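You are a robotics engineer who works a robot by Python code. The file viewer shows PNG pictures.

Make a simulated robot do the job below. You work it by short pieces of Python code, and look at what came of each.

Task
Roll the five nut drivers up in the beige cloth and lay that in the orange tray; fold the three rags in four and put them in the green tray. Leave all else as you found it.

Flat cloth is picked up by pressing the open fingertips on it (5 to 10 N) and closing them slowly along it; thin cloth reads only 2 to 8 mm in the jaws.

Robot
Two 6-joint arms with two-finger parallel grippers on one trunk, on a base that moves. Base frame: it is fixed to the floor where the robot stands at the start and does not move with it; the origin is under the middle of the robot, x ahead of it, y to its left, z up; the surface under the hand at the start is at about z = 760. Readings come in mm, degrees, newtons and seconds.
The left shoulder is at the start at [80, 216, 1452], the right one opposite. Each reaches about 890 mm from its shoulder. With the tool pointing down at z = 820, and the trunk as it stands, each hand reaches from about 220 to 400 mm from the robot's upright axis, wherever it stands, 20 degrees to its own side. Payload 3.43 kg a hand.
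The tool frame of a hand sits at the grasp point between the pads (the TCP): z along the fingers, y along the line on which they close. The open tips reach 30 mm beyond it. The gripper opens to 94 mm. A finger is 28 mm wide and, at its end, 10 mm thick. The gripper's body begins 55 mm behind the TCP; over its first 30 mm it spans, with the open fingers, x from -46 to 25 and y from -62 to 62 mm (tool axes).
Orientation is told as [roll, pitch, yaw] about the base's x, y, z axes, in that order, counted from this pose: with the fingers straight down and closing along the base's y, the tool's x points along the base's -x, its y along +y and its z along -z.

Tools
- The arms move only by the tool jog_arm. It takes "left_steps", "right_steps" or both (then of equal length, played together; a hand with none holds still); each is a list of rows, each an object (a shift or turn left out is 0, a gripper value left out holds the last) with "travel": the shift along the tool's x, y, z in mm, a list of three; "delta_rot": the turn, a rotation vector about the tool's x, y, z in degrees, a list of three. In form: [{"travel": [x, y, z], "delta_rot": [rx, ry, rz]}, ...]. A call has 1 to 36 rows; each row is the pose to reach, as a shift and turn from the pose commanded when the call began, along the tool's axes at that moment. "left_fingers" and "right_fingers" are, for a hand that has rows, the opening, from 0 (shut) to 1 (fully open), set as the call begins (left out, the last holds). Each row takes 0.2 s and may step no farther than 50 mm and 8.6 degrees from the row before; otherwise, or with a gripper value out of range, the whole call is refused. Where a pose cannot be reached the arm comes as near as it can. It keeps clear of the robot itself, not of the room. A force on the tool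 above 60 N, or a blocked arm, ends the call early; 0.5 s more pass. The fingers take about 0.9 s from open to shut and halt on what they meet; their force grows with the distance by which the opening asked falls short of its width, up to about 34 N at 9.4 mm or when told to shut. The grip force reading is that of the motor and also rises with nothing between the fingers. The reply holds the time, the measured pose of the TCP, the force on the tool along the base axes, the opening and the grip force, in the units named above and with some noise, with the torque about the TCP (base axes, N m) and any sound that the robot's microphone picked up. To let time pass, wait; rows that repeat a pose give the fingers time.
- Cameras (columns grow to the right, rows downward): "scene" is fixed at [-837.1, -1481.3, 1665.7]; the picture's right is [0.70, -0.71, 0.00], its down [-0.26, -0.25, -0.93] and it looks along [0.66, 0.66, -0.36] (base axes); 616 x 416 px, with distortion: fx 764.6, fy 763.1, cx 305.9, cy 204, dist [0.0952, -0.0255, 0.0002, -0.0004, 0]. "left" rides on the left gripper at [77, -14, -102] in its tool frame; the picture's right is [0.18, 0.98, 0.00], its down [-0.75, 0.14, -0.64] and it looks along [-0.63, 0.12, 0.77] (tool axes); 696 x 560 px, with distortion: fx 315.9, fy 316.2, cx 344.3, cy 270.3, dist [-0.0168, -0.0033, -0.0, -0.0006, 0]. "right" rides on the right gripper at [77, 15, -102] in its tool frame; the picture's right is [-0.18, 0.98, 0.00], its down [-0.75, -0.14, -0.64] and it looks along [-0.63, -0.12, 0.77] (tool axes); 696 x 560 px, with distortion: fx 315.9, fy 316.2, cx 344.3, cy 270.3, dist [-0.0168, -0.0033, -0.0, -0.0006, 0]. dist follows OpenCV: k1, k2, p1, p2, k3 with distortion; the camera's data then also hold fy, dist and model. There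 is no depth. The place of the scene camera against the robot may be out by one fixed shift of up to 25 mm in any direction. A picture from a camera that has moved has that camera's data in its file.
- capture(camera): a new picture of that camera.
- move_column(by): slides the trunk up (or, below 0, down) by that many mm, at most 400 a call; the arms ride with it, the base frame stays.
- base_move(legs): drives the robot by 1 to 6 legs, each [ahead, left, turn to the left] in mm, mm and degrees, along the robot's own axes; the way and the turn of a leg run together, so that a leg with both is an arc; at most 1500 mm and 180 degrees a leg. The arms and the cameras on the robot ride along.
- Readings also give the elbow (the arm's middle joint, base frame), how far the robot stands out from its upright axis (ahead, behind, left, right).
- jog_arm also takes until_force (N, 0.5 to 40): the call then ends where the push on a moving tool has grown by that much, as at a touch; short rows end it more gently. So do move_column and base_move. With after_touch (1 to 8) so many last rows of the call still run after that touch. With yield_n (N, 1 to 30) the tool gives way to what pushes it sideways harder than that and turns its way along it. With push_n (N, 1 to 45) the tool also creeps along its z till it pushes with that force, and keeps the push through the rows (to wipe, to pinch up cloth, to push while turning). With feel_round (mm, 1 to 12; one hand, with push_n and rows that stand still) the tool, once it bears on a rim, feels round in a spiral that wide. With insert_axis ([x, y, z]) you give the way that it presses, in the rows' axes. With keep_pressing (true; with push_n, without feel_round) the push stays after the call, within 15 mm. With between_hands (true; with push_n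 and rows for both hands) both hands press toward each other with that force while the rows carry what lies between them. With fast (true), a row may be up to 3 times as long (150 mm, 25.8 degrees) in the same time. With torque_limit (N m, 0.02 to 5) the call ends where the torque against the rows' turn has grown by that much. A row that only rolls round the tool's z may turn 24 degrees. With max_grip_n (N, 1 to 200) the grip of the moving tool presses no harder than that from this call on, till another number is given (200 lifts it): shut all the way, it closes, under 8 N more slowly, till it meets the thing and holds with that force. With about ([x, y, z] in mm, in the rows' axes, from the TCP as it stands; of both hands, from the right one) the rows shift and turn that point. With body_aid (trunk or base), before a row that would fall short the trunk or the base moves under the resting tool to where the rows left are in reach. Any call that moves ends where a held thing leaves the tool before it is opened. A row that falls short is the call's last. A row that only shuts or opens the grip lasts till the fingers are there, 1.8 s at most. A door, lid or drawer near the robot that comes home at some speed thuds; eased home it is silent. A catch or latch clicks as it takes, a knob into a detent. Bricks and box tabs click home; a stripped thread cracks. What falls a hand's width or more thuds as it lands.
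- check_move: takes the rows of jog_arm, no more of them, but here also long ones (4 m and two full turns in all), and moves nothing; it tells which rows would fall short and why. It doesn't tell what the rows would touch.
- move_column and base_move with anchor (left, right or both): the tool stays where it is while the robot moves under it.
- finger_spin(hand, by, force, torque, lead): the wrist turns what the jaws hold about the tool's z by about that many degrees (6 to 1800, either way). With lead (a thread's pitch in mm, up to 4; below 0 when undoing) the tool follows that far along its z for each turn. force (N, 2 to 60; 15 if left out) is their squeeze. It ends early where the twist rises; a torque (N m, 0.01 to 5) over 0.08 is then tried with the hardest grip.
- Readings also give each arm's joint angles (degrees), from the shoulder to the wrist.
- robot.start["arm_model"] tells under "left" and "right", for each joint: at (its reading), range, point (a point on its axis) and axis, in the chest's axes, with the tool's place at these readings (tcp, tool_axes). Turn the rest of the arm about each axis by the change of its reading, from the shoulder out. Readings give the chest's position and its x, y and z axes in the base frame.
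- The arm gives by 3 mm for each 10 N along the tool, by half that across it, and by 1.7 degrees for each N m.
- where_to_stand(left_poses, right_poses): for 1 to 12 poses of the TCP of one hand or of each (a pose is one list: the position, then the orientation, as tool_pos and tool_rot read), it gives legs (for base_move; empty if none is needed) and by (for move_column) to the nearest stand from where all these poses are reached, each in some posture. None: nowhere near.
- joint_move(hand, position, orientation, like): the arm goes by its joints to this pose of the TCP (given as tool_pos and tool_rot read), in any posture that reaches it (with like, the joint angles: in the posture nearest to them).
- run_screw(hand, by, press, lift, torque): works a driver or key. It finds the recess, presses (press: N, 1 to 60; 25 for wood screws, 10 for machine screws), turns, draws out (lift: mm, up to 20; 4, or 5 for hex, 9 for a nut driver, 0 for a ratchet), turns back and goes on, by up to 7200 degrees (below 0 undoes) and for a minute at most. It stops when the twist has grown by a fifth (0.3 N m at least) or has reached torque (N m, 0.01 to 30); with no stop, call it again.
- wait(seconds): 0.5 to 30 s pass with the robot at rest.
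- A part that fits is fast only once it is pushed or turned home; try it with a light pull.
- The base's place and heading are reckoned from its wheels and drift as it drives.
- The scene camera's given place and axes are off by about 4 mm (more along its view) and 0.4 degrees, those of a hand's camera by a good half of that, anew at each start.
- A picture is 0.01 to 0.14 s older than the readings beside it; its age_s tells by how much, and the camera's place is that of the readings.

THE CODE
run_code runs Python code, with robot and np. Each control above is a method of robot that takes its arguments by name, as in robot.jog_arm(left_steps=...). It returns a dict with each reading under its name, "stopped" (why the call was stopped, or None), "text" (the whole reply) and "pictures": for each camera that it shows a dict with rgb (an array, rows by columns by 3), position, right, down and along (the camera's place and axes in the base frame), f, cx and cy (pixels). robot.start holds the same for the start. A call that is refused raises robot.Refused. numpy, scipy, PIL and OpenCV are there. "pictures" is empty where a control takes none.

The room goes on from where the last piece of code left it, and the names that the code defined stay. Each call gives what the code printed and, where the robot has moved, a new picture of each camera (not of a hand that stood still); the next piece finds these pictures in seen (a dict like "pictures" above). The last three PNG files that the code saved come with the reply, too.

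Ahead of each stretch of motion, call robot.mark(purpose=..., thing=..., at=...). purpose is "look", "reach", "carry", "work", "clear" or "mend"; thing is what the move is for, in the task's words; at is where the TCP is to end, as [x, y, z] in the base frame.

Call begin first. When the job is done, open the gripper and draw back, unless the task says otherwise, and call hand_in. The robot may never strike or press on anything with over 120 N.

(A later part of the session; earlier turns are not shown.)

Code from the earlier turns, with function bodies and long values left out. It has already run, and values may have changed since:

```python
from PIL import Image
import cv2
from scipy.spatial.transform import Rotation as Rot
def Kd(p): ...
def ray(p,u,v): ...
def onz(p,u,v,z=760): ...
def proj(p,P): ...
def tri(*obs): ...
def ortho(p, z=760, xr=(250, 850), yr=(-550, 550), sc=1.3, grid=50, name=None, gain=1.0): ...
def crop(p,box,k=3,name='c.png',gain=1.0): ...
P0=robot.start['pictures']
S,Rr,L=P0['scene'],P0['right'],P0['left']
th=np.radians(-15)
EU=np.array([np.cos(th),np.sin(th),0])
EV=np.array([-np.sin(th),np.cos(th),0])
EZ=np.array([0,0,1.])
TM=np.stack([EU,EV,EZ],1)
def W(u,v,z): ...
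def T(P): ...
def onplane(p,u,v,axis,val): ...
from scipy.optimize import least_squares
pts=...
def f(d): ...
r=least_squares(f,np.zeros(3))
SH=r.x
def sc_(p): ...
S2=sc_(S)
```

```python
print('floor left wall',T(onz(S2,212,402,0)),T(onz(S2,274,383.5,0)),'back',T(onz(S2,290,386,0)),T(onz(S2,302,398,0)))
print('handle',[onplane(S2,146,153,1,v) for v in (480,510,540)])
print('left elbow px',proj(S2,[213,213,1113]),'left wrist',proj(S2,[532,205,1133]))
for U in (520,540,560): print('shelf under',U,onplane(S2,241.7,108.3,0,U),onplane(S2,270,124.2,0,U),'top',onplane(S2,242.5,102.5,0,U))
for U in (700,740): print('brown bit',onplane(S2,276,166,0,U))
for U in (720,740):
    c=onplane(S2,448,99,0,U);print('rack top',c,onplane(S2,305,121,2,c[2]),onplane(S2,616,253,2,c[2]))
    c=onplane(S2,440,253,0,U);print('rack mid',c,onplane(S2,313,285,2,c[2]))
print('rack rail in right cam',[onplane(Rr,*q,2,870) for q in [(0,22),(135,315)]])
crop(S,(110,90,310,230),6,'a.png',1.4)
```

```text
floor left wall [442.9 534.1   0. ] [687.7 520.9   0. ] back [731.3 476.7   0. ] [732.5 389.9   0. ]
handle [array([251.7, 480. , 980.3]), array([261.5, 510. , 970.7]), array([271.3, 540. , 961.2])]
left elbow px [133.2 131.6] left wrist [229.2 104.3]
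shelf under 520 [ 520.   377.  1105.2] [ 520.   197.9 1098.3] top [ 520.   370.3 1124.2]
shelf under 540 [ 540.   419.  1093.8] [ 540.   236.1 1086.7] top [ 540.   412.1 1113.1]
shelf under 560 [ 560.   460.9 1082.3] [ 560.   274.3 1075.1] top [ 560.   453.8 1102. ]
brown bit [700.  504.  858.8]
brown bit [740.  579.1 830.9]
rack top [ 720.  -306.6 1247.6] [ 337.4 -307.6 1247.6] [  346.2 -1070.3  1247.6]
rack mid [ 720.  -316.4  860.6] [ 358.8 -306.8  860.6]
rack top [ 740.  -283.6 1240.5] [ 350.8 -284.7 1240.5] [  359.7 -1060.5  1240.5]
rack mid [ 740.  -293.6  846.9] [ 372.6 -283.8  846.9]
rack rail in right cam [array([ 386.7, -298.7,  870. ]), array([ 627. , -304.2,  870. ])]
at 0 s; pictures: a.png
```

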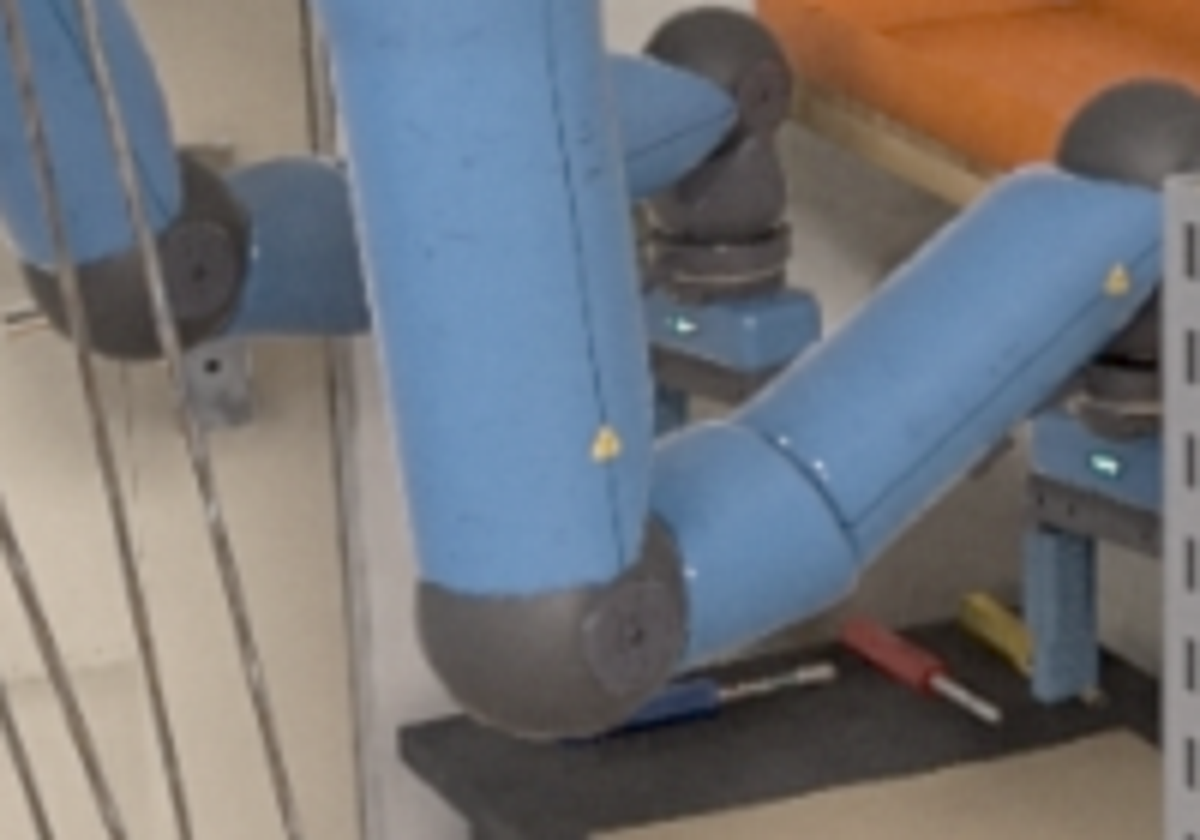

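```python
R0=np.diag([-1.,1,-1])
def rpy2R(r): return Rot.from_euler('xyz',r,degrees=True).as_matrix()@R0
def R2rpy(R): return Rot.from_matrix(R@R0.T).as_euler('xyz',degrees=True)
def rv(a,deg): a=np.array(a,float);return Rot.from_rotvec(a/np.linalg.norm(a)*np.radians(deg)).as_matrix()
def ori(yaw=0,tilt=0,side=0):
    # table frame; tilt>0: fingers point to +u ; side>0: fingers point to +v
    return rv([0,1,0],-tilt)@rv([1,0,0],side)@rv([0,0,1],yaw)@R0
AM=robot.start['arm_model']
last=dict(robot.start)
def meas(h,r=None):
    r=r or last
    return T(r[h+'_tool_pos']), TM.T@rpy2R(r[h+'_tool_rot'])
cmd={h:meas(h) for h in('left','right')}
def chest(r=None):
    r=r or last
    return T(r['chest position']), TM.T@np.array(r['chest axes']).T
def fk(h,q):
    m=AM[h];R=np.eye(3);t=np.zeros(3);P=[]
    for i in range(7):
        p=np.array(m['point'][i]);P.append(R@p+t)
        if i==2: continue
        Ri=rv(m['axis'][i],q[i]-m['at'][i]);t=R@(p-Ri@p)+t;R=R@Ri
    return R@np.array(m['tcp'])+t, R@np.array(m['tool_axes']).T, P
def ik(h,p,R,q0,ch):
    pc=ch[1].T@(p-ch[0]);Rc=ch[1].T@R;idx=[0,1,3,4,5,6]
    def f(x):
        q=np.zeros(7);q[idx]=x;a,b,_=fk(h,q)
        return np.r_[a-pc,200*Rot.from_matrix(Rc.T@b).as_rotvec()]
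    r=least_squares(f,np.array(q0,float)[idx],method='lm',xtol=1e-4,ftol=1e-4)
    q=np.zeros(7);q[idx]=r.x
    return q,np.linalg.norm(r.fun)
BOX={'shelf':([535,-270,1085],[800,520,1112]),'trays':([540,-260,1112],[800,490,1152]),'lwall':([-900,535,0],[900,900,2500]),'handle':([120,470,950],[290,540,1070]),
     'rack':([340,-1300,0],[760,-293,1250]),'bwall':([737,-900,0],[900,900,2500]),'table':([350,-272,730],[725,525,760])}
def bodypts(h,q,ch,op=50):
    p,R,P=fk(h,q);pts=[]
    for a,b,r0,r1 in[(P[1],P[3],60,50),(P[4],P[5],50,36),(P[5],P[6],36,38)]:
        for s in np.linspace(0,1,8): pts.append(np.r_[a+(b-a)*s,r0+(r1-r0)*s])
    for x in(-46,25):
        for y in(-62,62):
            for z in(-55,-85,-120): pts.append(np.r_[p+R@[x,y,z],0])
    pts.append(np.r_[p+R@[77,0,-102],28])
    pts=np.array(pts);pts[:,:3]=pts[:,:3]@ch[1].T+ch[0]
    return pts
def clear(pts):
    o={}
    for k,(a,b) in BOX.items():
        d=np.maximum(np.maximum(np.array(a)-pts[:,:3],pts[:,:3]-np.array(b)),0)
        o[k]=float((np.linalg.norm(d,axis=1)-pts[:,3]).min())
    return o
def audit(h,poses,ch=None,q0=None,verbose=False):
    ch=ch or chest();q=np.array(last[h+'_joint angles']) if q0 is None else q0
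    rg=np.array(AM[h]['range']);worst={};lim=(999,0,0);emax=0;dq=0
    for n,(p,R) in enumerate(poses):
        q1,e=ik(h,p,R,q,ch);dq=max(dq,np.abs(q1-q).max());q=q1;emax=max(emax,e)
        mg=np.minimum(q-rg[:,0],rg[:,1]-q);mg[2]=999
        if mg.min()<lim[0]: lim=(round(mg.min(),1),int(mg.argmin()),n)
        c=clear(bodypts(h,q,ch))
        for k in c: worst[k]=min(worst.get(k,1e9),c[k])
        if verbose: print('  ',p,q,{k:round(v) for k,v in c.items() if v<60})
    print(h,'rows',len(poses),'ikerr %.1f'%emax,'limit margin(deg,joint,row)',lim,'maxdq %.0f'%dq,{k:round(v) for k,v in worst.items() if v<60},'qend',q)
    return q
def plan(wps,step=36,dstep=7.5,blend=2.0,start=None):
    # wps: {hand:[(p,R[,speed factor]),...]} equal counts; returns rows of poses
    hs=list(wps);n=len(wps[hs[0]])
    Wp={h:[(start or cmd)[h]]+list(wps[h]) for h in hs}
    s=[0]
    for i in range(n):
        c=1e-3
        for h in hs:
            a,b=Wp[h][i],Wp[h][i+1];k=b[2] if len(b)>2 else 1
            c=max(c,np.linalg.norm(np.array(b[0],float)-a[0])/(step*k),np.degrees(Rot.from_matrix(a[1].T@b[1]).magnitude())/(dstep*min(k,1) if k>=.5 else dstep*.5))
        s.append(s[-1]+c)
    s=np.array(s);tot=s[-1]+blend;N=max(1,int(np.ceil(tot)))
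    from scipy.spatial.transform import Slerp
    out={}
    for h in hs:
        P=np.array([w[0] for w in Wp[h]],float);sl=Slerp(s,Rot.from_matrix([w[1] for w in Wp[h]]));rows=[]
        for j in range(1,N+1):
            t=np.clip(j*tot/N-np.linspace(0,blend,15),0,s[-1])
            rows.append((np.array([np.interp(t,s,P[:,k]).mean() for k in range(3)]),sl(t).mean().as_matrix()))
        out[h]=rows
    return out
def torows(h,poses,c=None):
    p0,R=c or cmd[h]
    return [{'travel':[round(float(x),2) for x in R.T@(p-p0)],'delta_rot':[round(float(x),3) for x in Rot.from_matrix(R.T@Q).as_rotvec(degrees=True)]} for p,Q in poses]
def status(r,hs=('left','right')):
    print('t',r['time'],'stopped:',r['stopped'])
    for h in hs:
        p,R=meas(h,r)
        print(' ',h,'tcp',p,'dcmd',p-cmd[h][0],'dang %.1f'%np.degrees(Rot.from_matrix(R.T@cmd[h][1]).magnitude()),'F',T(r[h+'_ft_force']),'w',r[h+'_grip_width'],'gf',r[h+'_gripper_force'])
    keys=('time','left_','right_','trunk','robot x','stands','chest')
    ex=[l for l in r['text'].split('\n') if not l.startswith(keys)]
    if ex: print('  |',' / '.join(ex))
def run(rows,lf=None,rf=None,resync=False,**kw):
    global last
    hs=list(rows);N=len(rows[hs[0]])
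    for a in range(0,N,36):
        k=dict(kw)
        for h in hs: k[h+'_steps']=torows(h,rows[h][a:a+36])
        if a==0:
            if lf is not None: k['left_fingers']=float(np.clip(lf/94,0,1))
            if rf is not None: k['right_fingers']=float(np.clip(rf/94,0,1))
        r=robot.jog_arm(**k);last=r
        for h in hs: cmd[h]=rows[h][a:a+36][-1]
        status(r,hs)
        if r['stopped'] or resync or 'push_n' in kw:
            for h in hs: cmd[h]=meas(h)
            if r['stopped']: break
    return r
def resync(r):
    global last
    last=r
    for h in cmd: cmd[h]=meas(h)
    status(r);print('  base',T([*r['robot x, y, heading'][:2],0])[:2],r['robot x, y, heading'][2],'chest',chest()[0])
def mark(purpose,thing,p): robot.mark(purpose=purpose,thing=thing,at=[round(float(x),1) for x in W(*p)])
A=lambda *x:np.array(x,float)
def chk(rows,ch=None):
    for h in rows: audit(h,rows[h],ch)
CH=(A(80,110,1290),np.eye(3))
for nm,h,p,R in [('tuckL','left',A(480,330,930),ori(0,65)),('tuckR','right',A(480,-100,930),ori(0,65)),
   ('yellow','left',A(680,460,791),ori(90)),('yellow up','left',A(680,460,825),ori(90)),('yellow-90','left',A(680,460,825),ori(-90)),('blue','left',A(460,460,791),ori(0)),
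   ('green','right',A(690,-130,825),ori(90)),('pile','left',A(465,240,830),ori(-90)),('edge','left',A(375,270,790),ori(0,30))]:
    print(nm,end=' ');audit(h,[(p,R)],CH)
```

```text
tuckL left rows 1 ikerr 0.0 limit margin(deg,joint,row) (np.float64(7.0), 3, 0) maxdq 61 {} qend [  1.9 -35.9   0.  140.    2.7 -39.2  -2.9]
tuckR right rows 1 ikerr 0.0 limit margin(deg,joint,row) (np.float64(7.0), 3, 0) maxdq 76 {} qend [ -2.4 -35.9   0.  140.   -3.5 -39.2   3.7]
yellow left rows 1 ikerr 0.0 limit margin(deg,joint,row) (np.float64(18.7), 5, 0) maxdq 74 {'shelf': 53, 'lwall': 29, 'handle': 55, 'bwall': 0} qend [ 14.5  30.8   0.   65.4   0.  -96.3  75.5]
yellow up left rows 1 ikerr 0.0 limit margin(deg,joint,row) (np.float64(12.8), 5, 0) maxdq 74 {'shelf': 19, 'trays': 46, 'lwall': 29, 'handle': 55, 'bwall': 0} qend [  14.5   31.1    0.    71.     0.  -102.2   75.5]
yellow-90 left rows 1 ikerr 0.0 limit margin(deg,joint,row) (np.float64(12.8), 5, 0) maxdq 106 {'shelf': 19, 'trays': 46, 'lwall': -28, 'handle': 55, 'bwall': 0} qend [  14.5   31.1    0.    71.     0.  -102.2 -104.5]
blue left rows 1 ikerr 0.0 limit margin(deg,joint,row) (np.float64(5.8), 5, 0) maxdq 28 {'lwall': 13, 'handle': 33} qend [  24.1   -3.2    0.   112.4   -0.  -109.2  -24.1]
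green right rows 1 ikerr 0.0 limit margin(deg,joint,row) (np.float64(12.0), 5, 0) maxdq 93 {'shelf': 19, 'trays': 46, 'rack': 58, 'bwall': 0} qend [   2.6   30.     0.    73.    -0.  -103.   -92.6]
pile left rows 1 ikerr 0.0 limit margin(deg,joint,row) (np.float64(-1.5), 5, 0) maxdq 76 {'shelf': 50} qend [ -15.7   -3.3    0.   119.8    0.  -116.5  -74.3]
edge left rows 1 ikerr 0.0 limit margin(deg,joint,row) (np.float64(14.9), 3, 0) maxdq 54 {} qend [-26.3 -38.    0.  132.1 -13.9 -67.3  28.6]
at 0 s; pictures: none, as the robot has not moved
```

```python
pl=T([420,220,1062]);pr=T([420,-210,1062]);Rt=TM.T@ori(0,62)
rows=plan({'left':[(pl,Rt)],'right':[(pr,Rt)]});chk(rows)
mark('look','the space under the tray shelf, hands tucked for the drive',pl)
run(rows,lf=40,rf=40)
V1={c:robot.capture(camera=c)['pictures'][c] for c in('left','right','scene')}
```

```text
left rows 11 ikerr 0.0 limit margin(deg,joint,row) (np.float64(12.5), 3, 10) maxdq 10 {'shelf': 38, 'trays': 51} qend [  1.6 -31.7   0.  134.5   2.1 -40.8  -2.3]
right rows 11 ikerr 0.0 limit margin(deg,joint,row) (np.float64(1.2), 5, 0) maxdq 10 {'shelf': 30, 'trays': 35} qend [ -2.  -31.7   0.  134.5  -2.8 -40.9   3. ]
t 2.6 stopped: None
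  left tcp [ 348.2  321.8 1062.9] dcmd [-0.6  0.6  0.9] dang 0.2 F [1.1 0.1 1.7] w 40.3 gf 0.1
  right tcp [ 459.5  -93.9 1062.4] dcmd [-0.6  0.3  0.4] dang 0.2 F [ 1.3 -1.  -0.5] w 40.0 gf 0.0
  | left joints allow a turn about the tool's z of: [170.0, -170.0] / right joints allow a turn about the tool's z of: [170.0, -170.0]
at 3 s; pictures: scene, right, left
```

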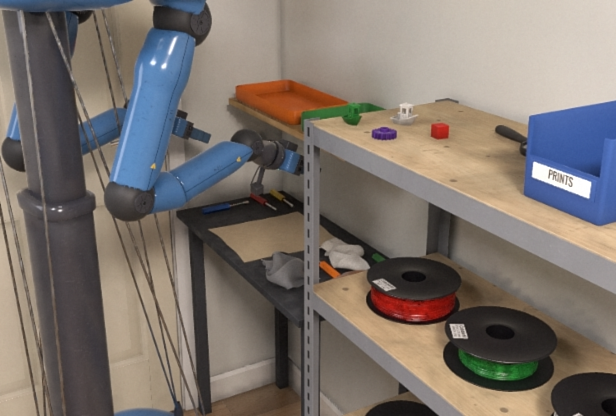

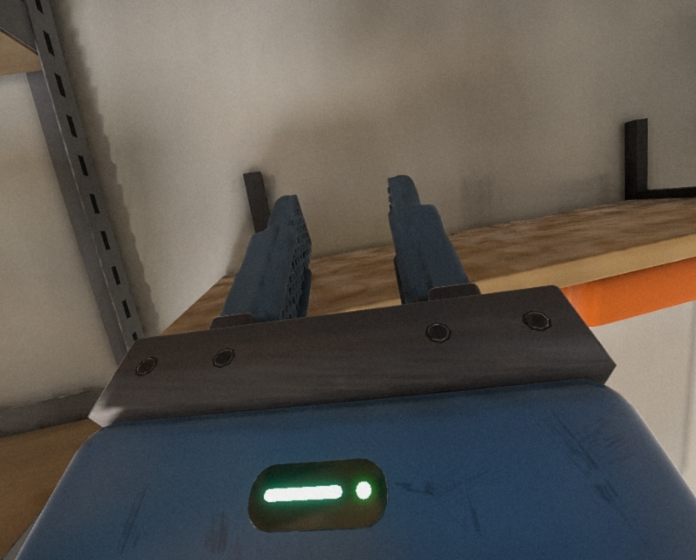

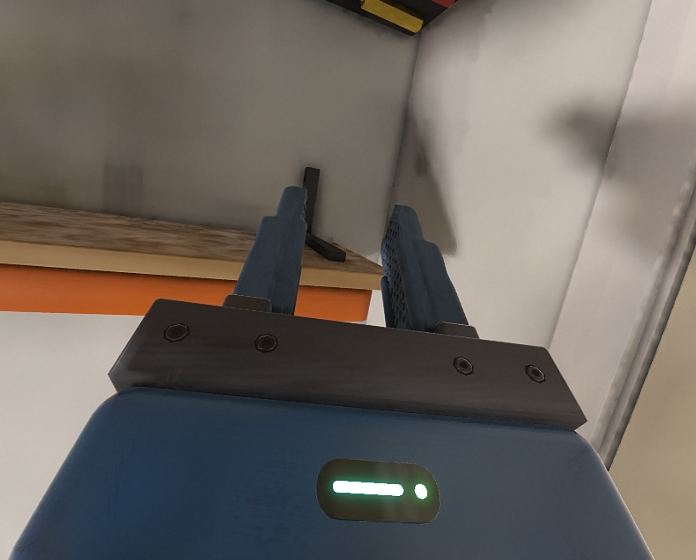

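```python
l,r_,s_=V1['left'],V1['right'],sc_(V1['scene'])
def tt(*o): 
    X,e=tri(*o);return T(X),e
print('bracket low end',tt((l,312,167),(r_,637,119)))
print('wall corner, left cam',[onplane(l,413,90,0,U) for U in (735,745,755)])
for U in (735,745,755):
    print(U,'shelf back edge',onplane(l,100,212,0,U),onplane(l,230,229,0,U),onplane(r_,500,222,0,U),onplane(r_,225,276,0,U),onplane(r_,600,203,0,U))
for z in (1085,1095,1105):
    print(z,'front edge',onplane(l,20,241,2,z),onplane(l,230,262,2,z),onplane(l,380,274,2,z),onplane(r_,480,279,2,z),onplane(r_,690,238,2,z))
print('right bracket',onplane(r_,252,172,0,735),'left bracket tip',onplane(l,342,258,2,1085))
print('shelf left front corner',tt((l,381,289),(s_,229,98)))
print('orange left front rim',tt((l,366,322),(s_,236,87)))
crop(s_,(190,70,330,230),6,'a.png',1.4);crop(l,(250,0,500,340),3,'b.png',1.3);crop(r_,(450,100,696,340),4,'c.png',1.3)
```

```text
bracket low end (array([722.8, 392.3, 990. ]), [1.9, 2.0])
wall corner, left cam [array([735. , 545.1, 838. ]), array([745. , 550.5, 834. ]), array([755. , 555.8, 829.9])]
735 shelf back edge [ 735.   119.9 1102. ] [ 735.   284.  1103.6] [ 735.   172.8 1097.6] [ 735.  -203.5 1099.9] [ 735.   340.1 1097.3]
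745 shelf back edge [ 745.   116.9 1103.1] [ 745.   284.1 1104.8] [ 745.   179.9 1099. ] [ 745.  -205.8 1101.4] [ 745.   351.4 1098.7]
755 shelf back edge [ 755.   113.8 1104.3] [ 755.   284.3 1106. ] [ 755.   187.  1100.4] [ 755.  -208.  1102.8] [ 755.   362.6 1100.1]
1085 front edge [ 425.7  182.2 1085. ] [ 419.6  280.4 1085. ] [ 423.1  379.8 1085. ] [ 464.9  -31.5 1085. ] [ 456.8   81.3 1085. ]
1095 front edge [ 472.7  159.7 1095. ] [ 465.1  281.6 1095. ] [ 469.5  405.  1095. ] [ 495.7  -12.5 1095. ] [ 485.6  126.7 1095. ]
1105 front edge [ 519.8  137.1 1105. ] [ 510.7  282.7 1105. ] [ 515.9  430.1 1105. ] [ 526.4    6.4 1105. ] [ 514.5  172.  1105. ]
right bracket [ 735.  -145.3  983.6] left bracket tip [ 472.7  368.8 1085. ]
shelf left front corner (array([ 508.4,  433.1, 1122.8]), [4.1, 1.4])
orange left front rim (array([ 526.3,  428.2, 1160.5]), [2.1, 0.8])
at 3 s; pictures: a.png, b.png, c.png
```

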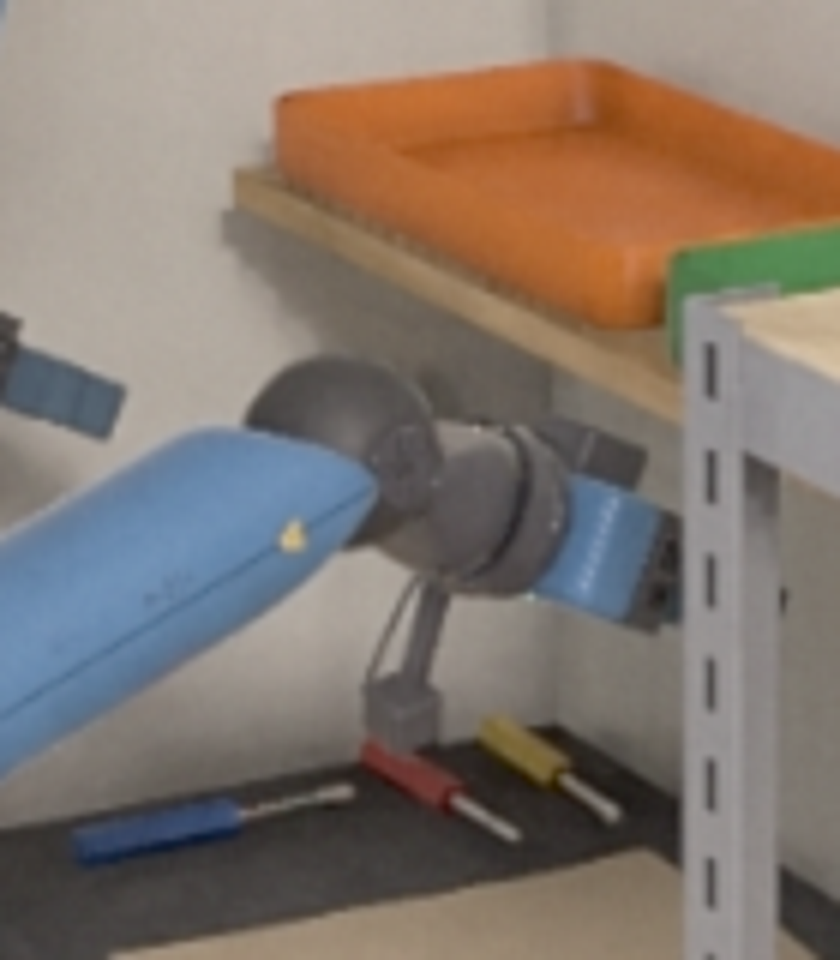

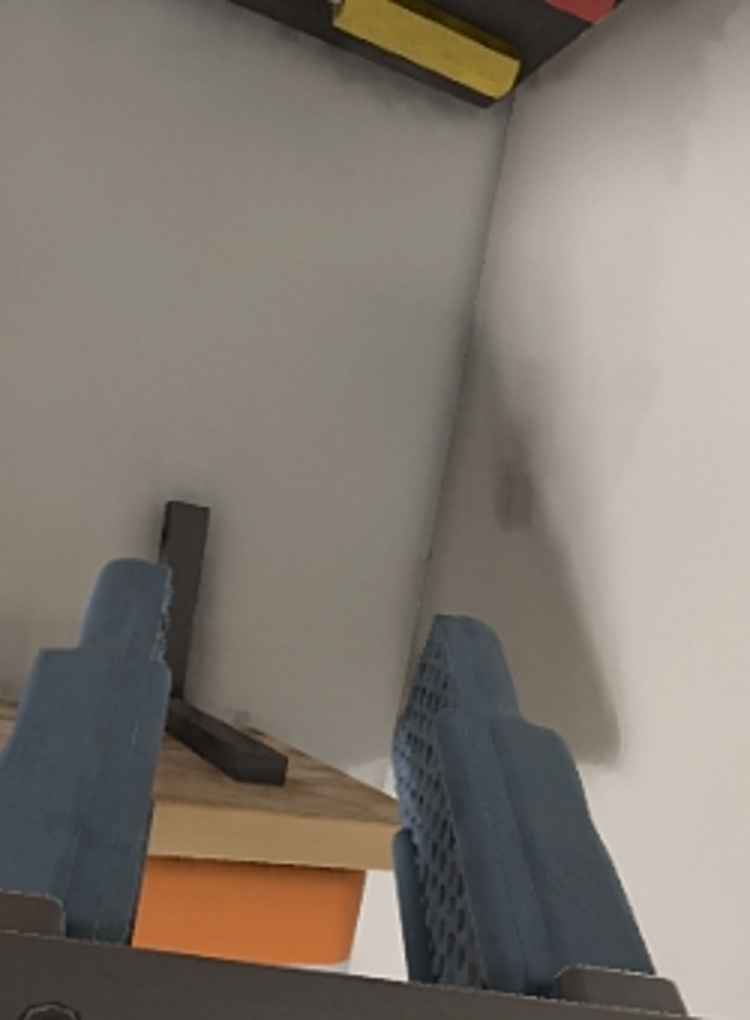

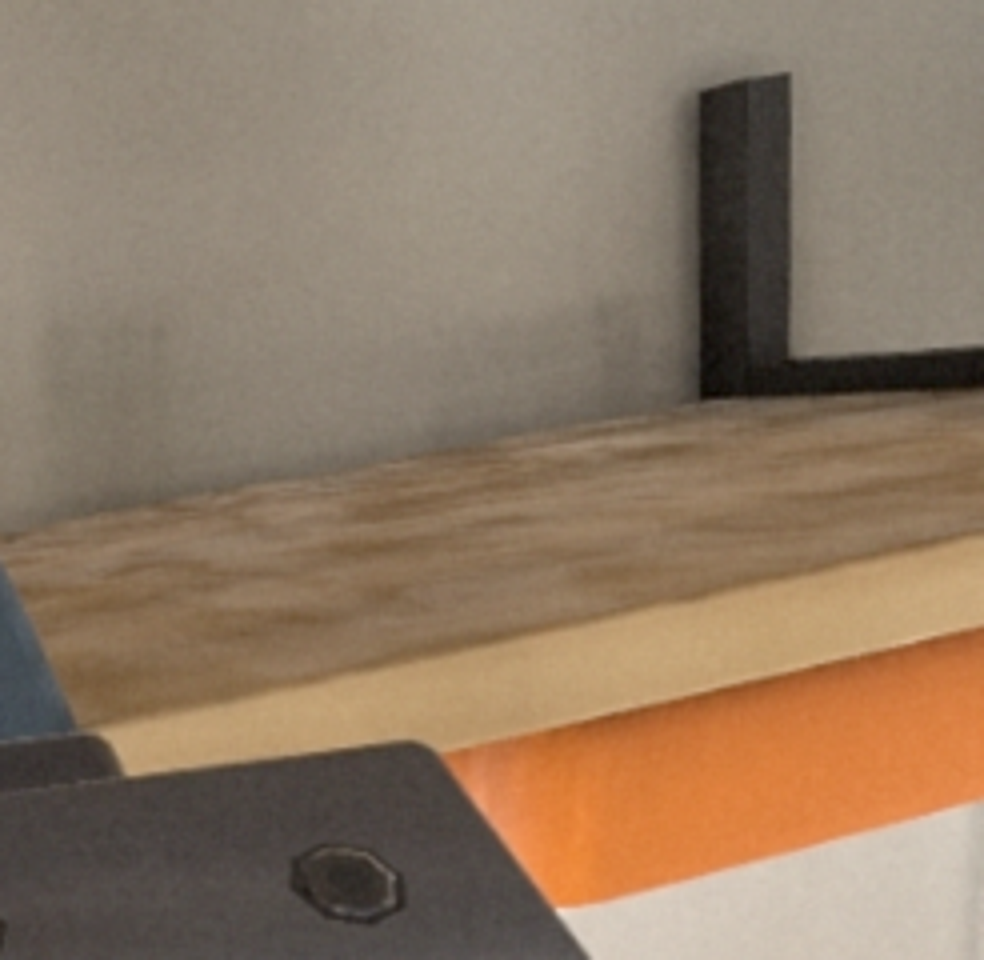

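```python
BOX['shelf']=([506,-210,1101],[800,438,1122]);BOX['trays']=([520,-200,1122],[800,430,1162])
BOX['brL']=([550,382,1084],[740,402,1102]);BOX['brL2']=([721,382,984],[740,402,1102])
BOX['brR']=([550,-157,1084],[740,-135,1102]);BOX['brR2']=([721,-157,980],[740,-135,1102])
BOX['bwall']=([740,-900,0],[900,900,2500]);BOX['lwall']=([-900,543,0],[900,900,2500])
mark('reach','the table with the nut drivers',A(500,320,932))
r=robot.move_column(by=-130);resync(r)
b=W(80,100,0)
r=robot.base_move(legs=[[float(b[0]+1.5),float(b[1]-0.6),-15]]);resync(r)
```

```text
t 4.7 stopped: None
  left tcp [348.5 321.1 933.1] dcmd [0. 0. 0.] dang 0.0 F [0.8 0.3 2.6] w 40.3 gf 0.1
  right tcp [459.6 -94.  932.8] dcmd [0. 0. 0.] dang 0.0 F [-0.2 -0.9  0.6] w 40.0 gf 0.0
  base [-1.6  0.2] 0.0 chest [   0.     0.  1321.7]
t 6.7 stopped: None
  left tcp [517.1 306.7 932.5] dcmd [0. 0. 0.] dang 0.0 F [0.2 0.7 1.6] w 40.3 gf 0.1
  right tcp [ 515.2 -123.1  932.2] dcmd [0. 0. 0.] dang 0.0 F [ 1.2 -0.6  1.5] w 40.0 gf 0.1
  base [97.2 90.9] -15.3 chest [  96.6   88.4 1321.7]
at 7 s; pictures: scene, right, left
```

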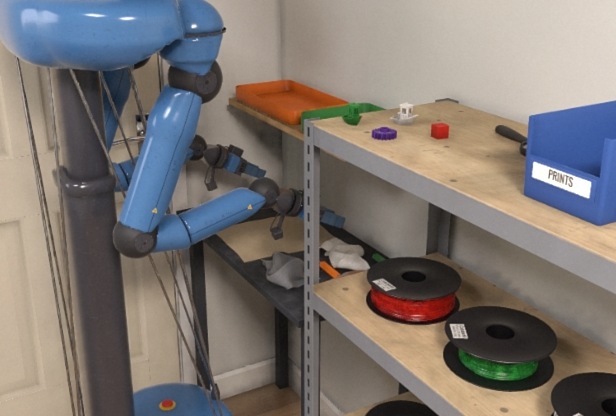

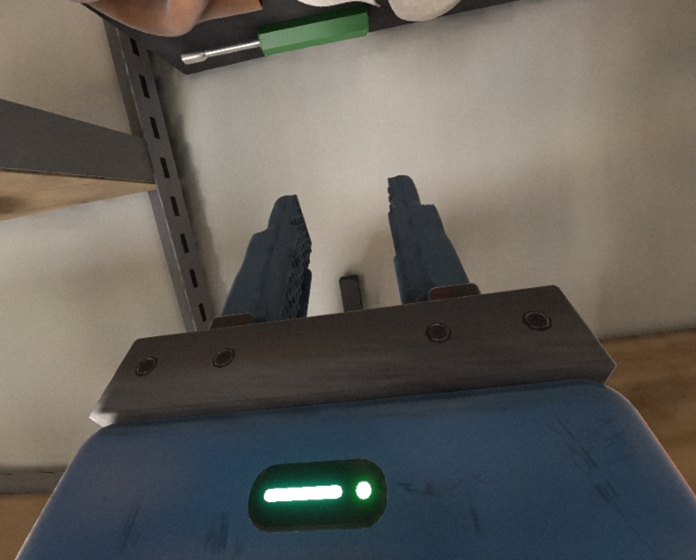

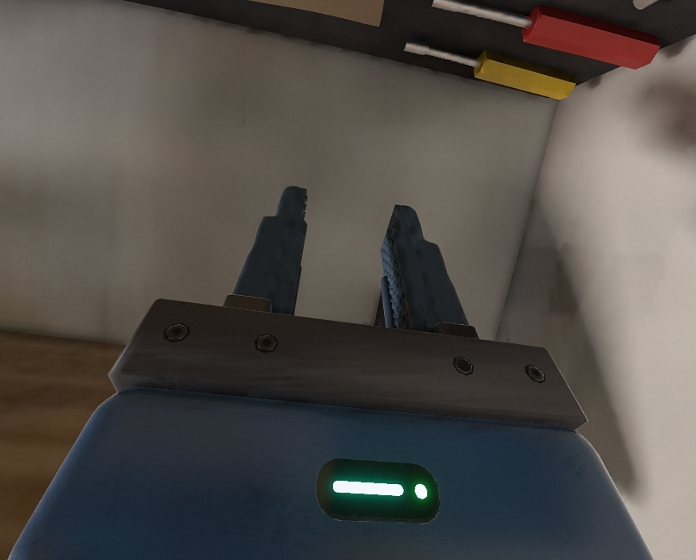

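```python
V2=dict(seen)
def ot(p,z=760,ur=(330,760),vr=(-310,560),sc=1.6,grid=50,name=None,gain=1.0):
    q=dict(p)
    for k in('position','right','down','along'): q[k]=T(p[k])
    return ortho(q,z,ur,vr,sc,grid,name,gain)
def at(p,u,v,z=760): return T(onz(p,u,v,z))
a=ot(V2['left'],770,(520,760),(260,560),3,20,gain=1.4);b=ot(P0['left'],770,(380,700),(260,560),3,20,gain=1.4)
Image.fromarray(np.vstack([a,b])).save('a.png')
a=ot(V2['right'],770,(600,760),(-300,0),3,20,gain=1.4);b=ot(P0['right'],770,(470,760),(-300,0),3,20,gain=1.2)
Image.fromarray(np.vstack([a,b])).save('b.png')
print('right bracket',tt((V2['right'],349,276),(V1['right'],252,172)))
print('table back edge',at(V2['left'],130,0),at(V2['left'],350,54),at(V2['left'],560,97),at(V2['right'],187,74),at(V2['right'],500,3))
print('wall corner',tt((V2['left'],548,140),(V1['left'],413,90)))
crop(V2['left'],(380,0,696,130),4,'c.png',1.4)
```

```text
right bracket (array([ 723.2, -145.4,  985.2]), [0.9, 0.9])
table back edge [734.2  96.6 760. ] [749.8 303.5 760. ] [737.  532.4 760. ] [ 711.9 -269.5  760. ] [714.3  26.  760. ]
wall corner (array([916.7, 648.3, 756. ]), [6.3, 4.3])
at 7 s; pictures: a.png, b.png, c.png
```

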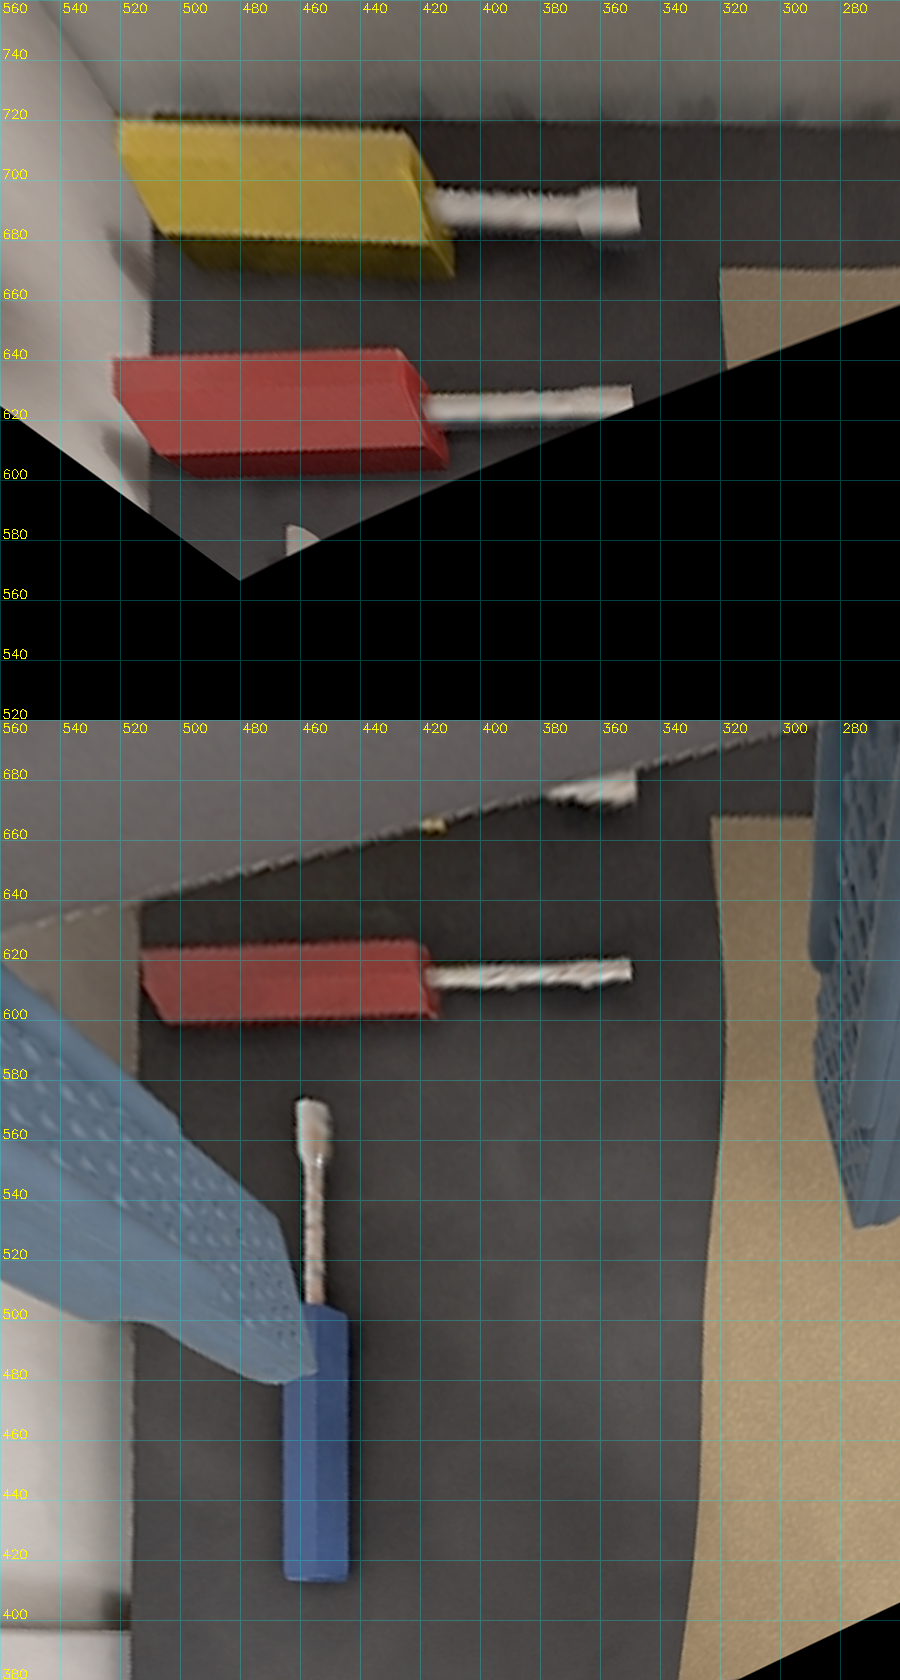

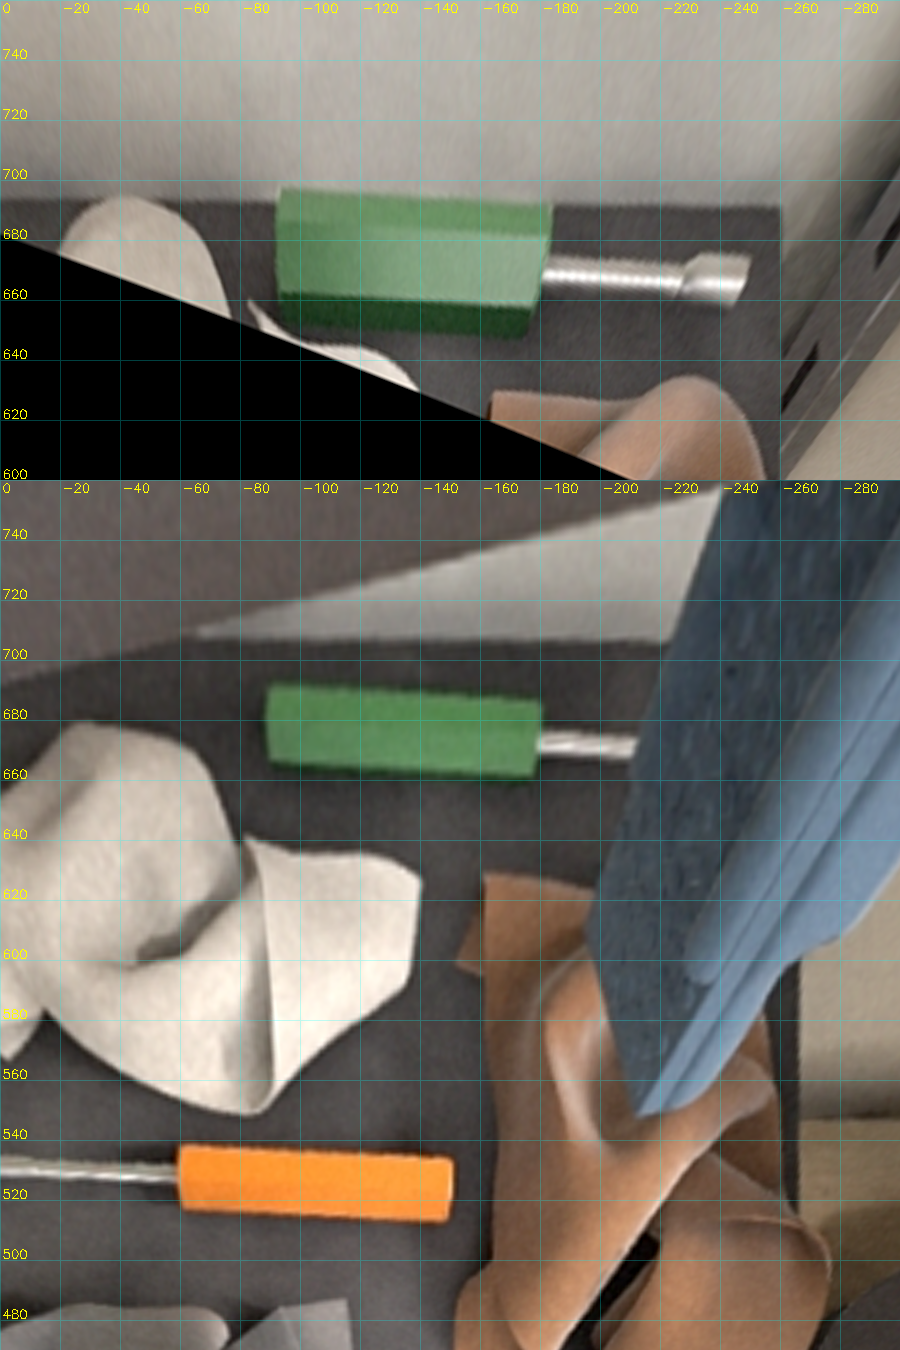

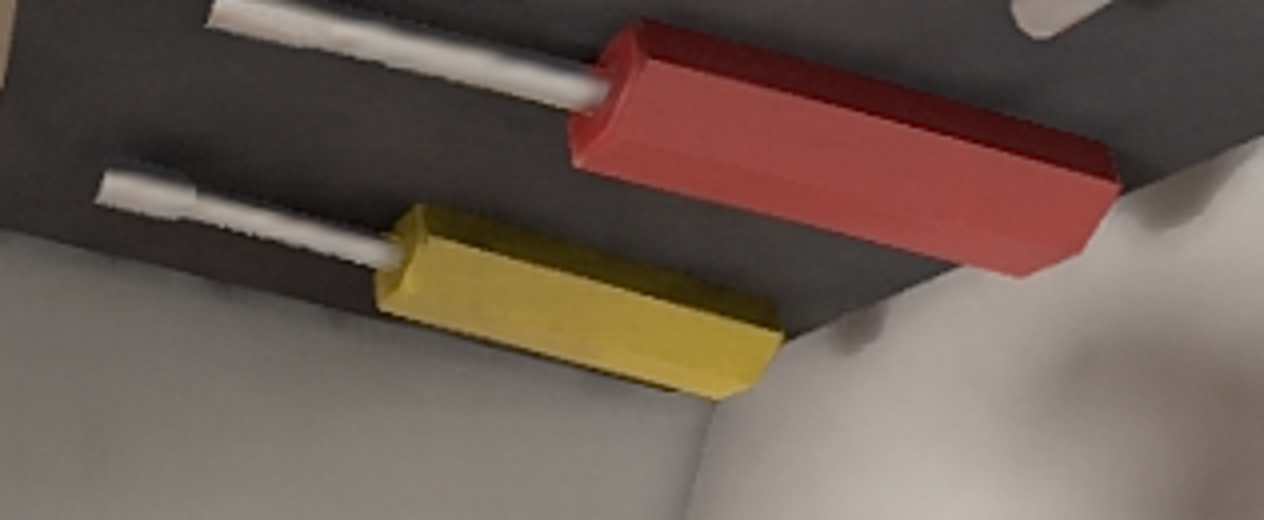

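```python
def cap(*cs):
    return {c:robot.capture(camera=c)['pictures'][c] for c in (cs or ('left','right','scene'))}
V2b=cap()
for c in('left','right'):
    print(c,V2[c]['position'],V2b[c]['position'],V2[c]['age_s'],V2b[c]['age_s'],np.abs(V2[c]['rgb'].astype(int)-V2b[c]['rgb']).mean())
    g=lambda p:cv2.cvtColor(p['rgb'],cv2.COLOR_RGB2GRAY)[:110].astype(np.float32)
    print(cv2.phaseCorrelate(g(V2[c]),g(V2b[c])))
crop(V2b['left'],(100,0,696,130),2.5,'a.png',1.8);crop(V2b['right'],(100,0,696,130),2.5,'b.png',1.5)
print(V2b['left'],V2b['right'].keys())
```

```text
left [454.  181.9 913.2] [454.  181.9 913.2] 0.105 0.105 5.930007354953475
((0.006777307403638133, -0.002621190356421721), 0.9877870741155412)
right [ 347.4 -205.1  912. ] [ 347.4 -205.1  912. ] 0.116 0.116 2.128901546250684
((0.015373974685360281, 0.004881036818041196), 0.980549240288911)
{'position': array([454. , 181.9, 913.2]), 'right': array([ 0.2,  1. , -0.2]), 'down': array([-0.2,  0.2,  1. ]), 'along': array([ 1. , -0.1,  0.2]), 'f': 315.9, 'cx': 344.3, 'cy': 270.3, 'fy': 316.2, 'dist': array([-0., -0., -0., -0.,  0.]), 'model': 'radial', 'age_s': 0.105, 'rgb': array([[[102,  96,  89],
        [103,  97,  90],
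        [103,  97,  90],
        ...,
        [ 48,  45,  45],
        [ 49,  46,  45],
        [ 50,  45,  45]],

       [[105,  98,  92],
        [104,  98,  91],
        [105,  99,  92],
        ...,
        [ 49,  46,  45],
        [ 49,  46,  46],
        [ 49,  44,  44]],

       [[107, 100,  93],
        [105,  99,  92],
        [106,  99,  93],
        ...,
        [ 49,  45,  45],
        [ 49,  45,  45],
        [ 50,  45,  45]],

       ...,

       [[ 76,  54,  34],
        [ 76,  54,  33],
        [ 74,  54,  33],
        ...,
        [196, 185, 175],
        [196, 186, 176],
        [196, 185, 176]],

       [[ 76,  54,  33],
        [ 75,  54,  33],
        [ 74,  54,  33],
        ...,
        [195, 184, 175],
        [195, 184, 175],
        [194, 184, 174]],

       [[ 75,  53,  32],
        [ 74,  53,  33],
        [ 74,  54,  33],
        ...,
        [194, 184, 174],
        [195, 184, 175],
        [193, 184, 173]]], shape=(560, 696, 3), dtype=uint8)} dict_keys(['position', 'right', 'down', 'along', 'f', 'cx', 'cy', 'fy', 'dist', 'model', 'age_s', 'rgb'])
at 7 s; pictures: a.png, b.png
```

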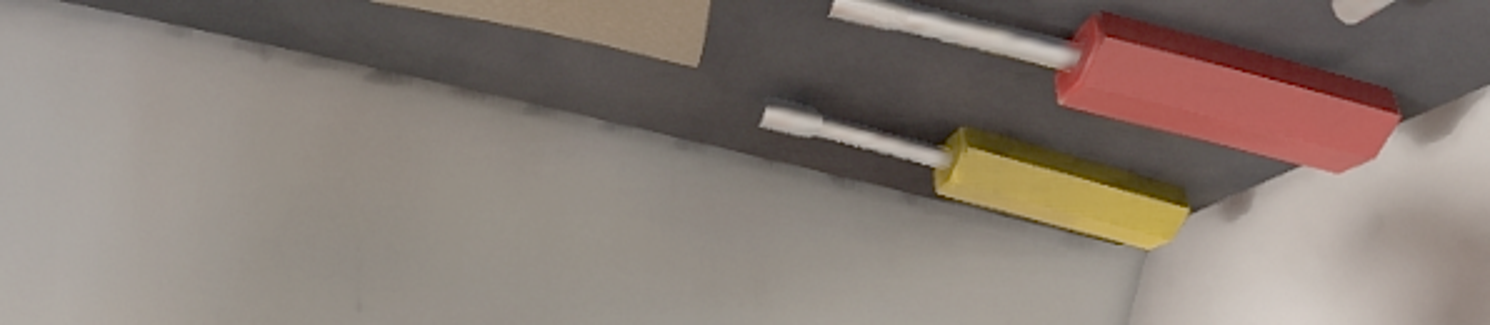

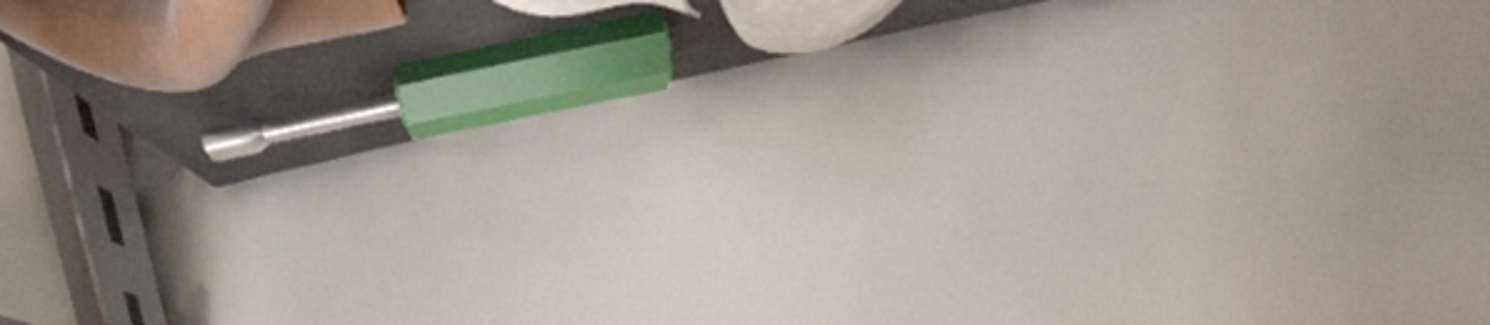

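```python
def intool(h,p,u,v,axis,val,r=None):
    pt,R=meas(h,r);o=R.T@(T(p['position'])-pt);d=R.T@T(ray(p,u,v));return o+d*(val-o[axis])/d[axis]
for q in[(157,299),(548,348),(108,377),(587,421),(103,402),(585,437)]:
    print(q,intool('left',V2['left'],*q,0,25),intool('left',V2['left'],*q,2,-55))
for q in[(305,187),(285,188),(398,205),(415,208),(263,216),(437,243)]:
    print('tip',q,intool('left',V2['left'],*q,2,30),intool('left',V2['left'],*q,0,14))
rows=plan({'left':[(A(560,390,850),ori(45,32)),(A(613,446,832),ori(90,6))],'right':[(A(520,-105,870),ori(45,32)),(A(526,-92,845),ori(88,4))]},dstep=8);chk(rows)
```

```text
(157, 299) [ 25.  -43.2 -56.6] [ 23.2 -44.2 -55. ]
(548, 348) [ 25.   44.1 -56.9] [ 22.8  46.6 -55. ]
(108, 377) [ 25.  -43.2 -74.1] [-10.9 -63.3 -55. ]
(587, 421) [ 25.   43.3 -74.2] [-10.9  83.5 -55. ]
(103, 402) [ 25.  -41.8 -78.2] [-26. -69. -55.]
(585, 437) [ 25.   40.8 -77.3] [-22.3  91.5 -55. ]
tip (305, 187) [ 12.5 -20.   30. ] [ 14.  -19.9  26.9]
tip (285, 188) [ 10.4 -28.8  30. ] [ 14.  -28.   22.8]
tip (398, 205) [11.5 23.3 30. ] [14.  21.8 25. ]
tip (415, 208) [11.5 31.5 30. ] [14.  29.8 24.9]
tip (263, 216) [ -5.8 -38.1  30. ] [ 14.  -32.4  -1.8]
tip (437, 243) [-5.5 49.  30. ] [14.  33.9 -1.3]
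left rows 16 ikerr 0.0 limit margin(deg,joint,row) (np.float64(12.6), 3, 0) maxdq 7 {'shelf': 28, 'trays': 49, 'lwall': 51, 'brL': 16} qend [  19.2   14.     0.    92.9    2.  -101.2   71.5]
right rows 16 ikerr 0.0 limit margin(deg,joint,row) (np.float64(5.9), 5, 15) maxdq 8 {'shelf': 14, 'trays': 37, 'brR': 31} qend [  -6.3   -0.9    0.   114.    -0.4 -109.1  -82.1]
at 7 s; pictures: none, as the robot has not moved
```

```python
def bodypts(h,q,ch,op=50):
    p,R,P=fk(h,q);pts=[]
    for a,b,r0,r1 in[(P[1],P[3],60,50),(P[4],P[5],50,36),(P[5],P[6],36,40)]:
        for s in np.linspace(0,1,8): pts.append(np.r_[a+(b-a)*s,r0+(r1-r0)*s])
    for x in(-46,25):
        for y in(-47,47):
            for z in(-55,-85,-120): pts.append(np.r_[p+R@[x,y,z],0])
    pts.append(np.r_[p+R@[80,-14 if h=='left' else 15,-110],26])
    pts=np.array(pts);pts[:,:3]=pts[:,:3]@ch[1].T+ch[0]
    return pts
mark('reach','red and orange nut drivers',A(613,446,832))
run(rows,lf=38,rf=36)
V3=cap()
Image.fromarray(np.hstack([ot(V3['left'],770,(520,740),(340,560),3,20,gain=1.4),ot(V3['right'],770,(420,640),(-180,40),3,20,gain=1.2)])).save('a.png')
```

```text
t 10.3 stopped: None
  left tcp [612.9 445.7 831.8] dcmd [-0.1 -0.3 -0.2] dang 0.2 F [-2.8 -1.3  2.8] w 37.1 gf 0.1
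  right tcp [526.1 -91.9 844.9] dcmd [ 0.1  0.1 -0.1] dang 0.2 F [-0.2 -2.   2. ] w 36.0 gf 0.0
  | left joints allow a turn about the tool's z of: [240.0, -100.0] / right joints allow a turn about the tool's z of: [250.0, -90.0]
at 10 s; pictures: scene, right, left, a.png
```

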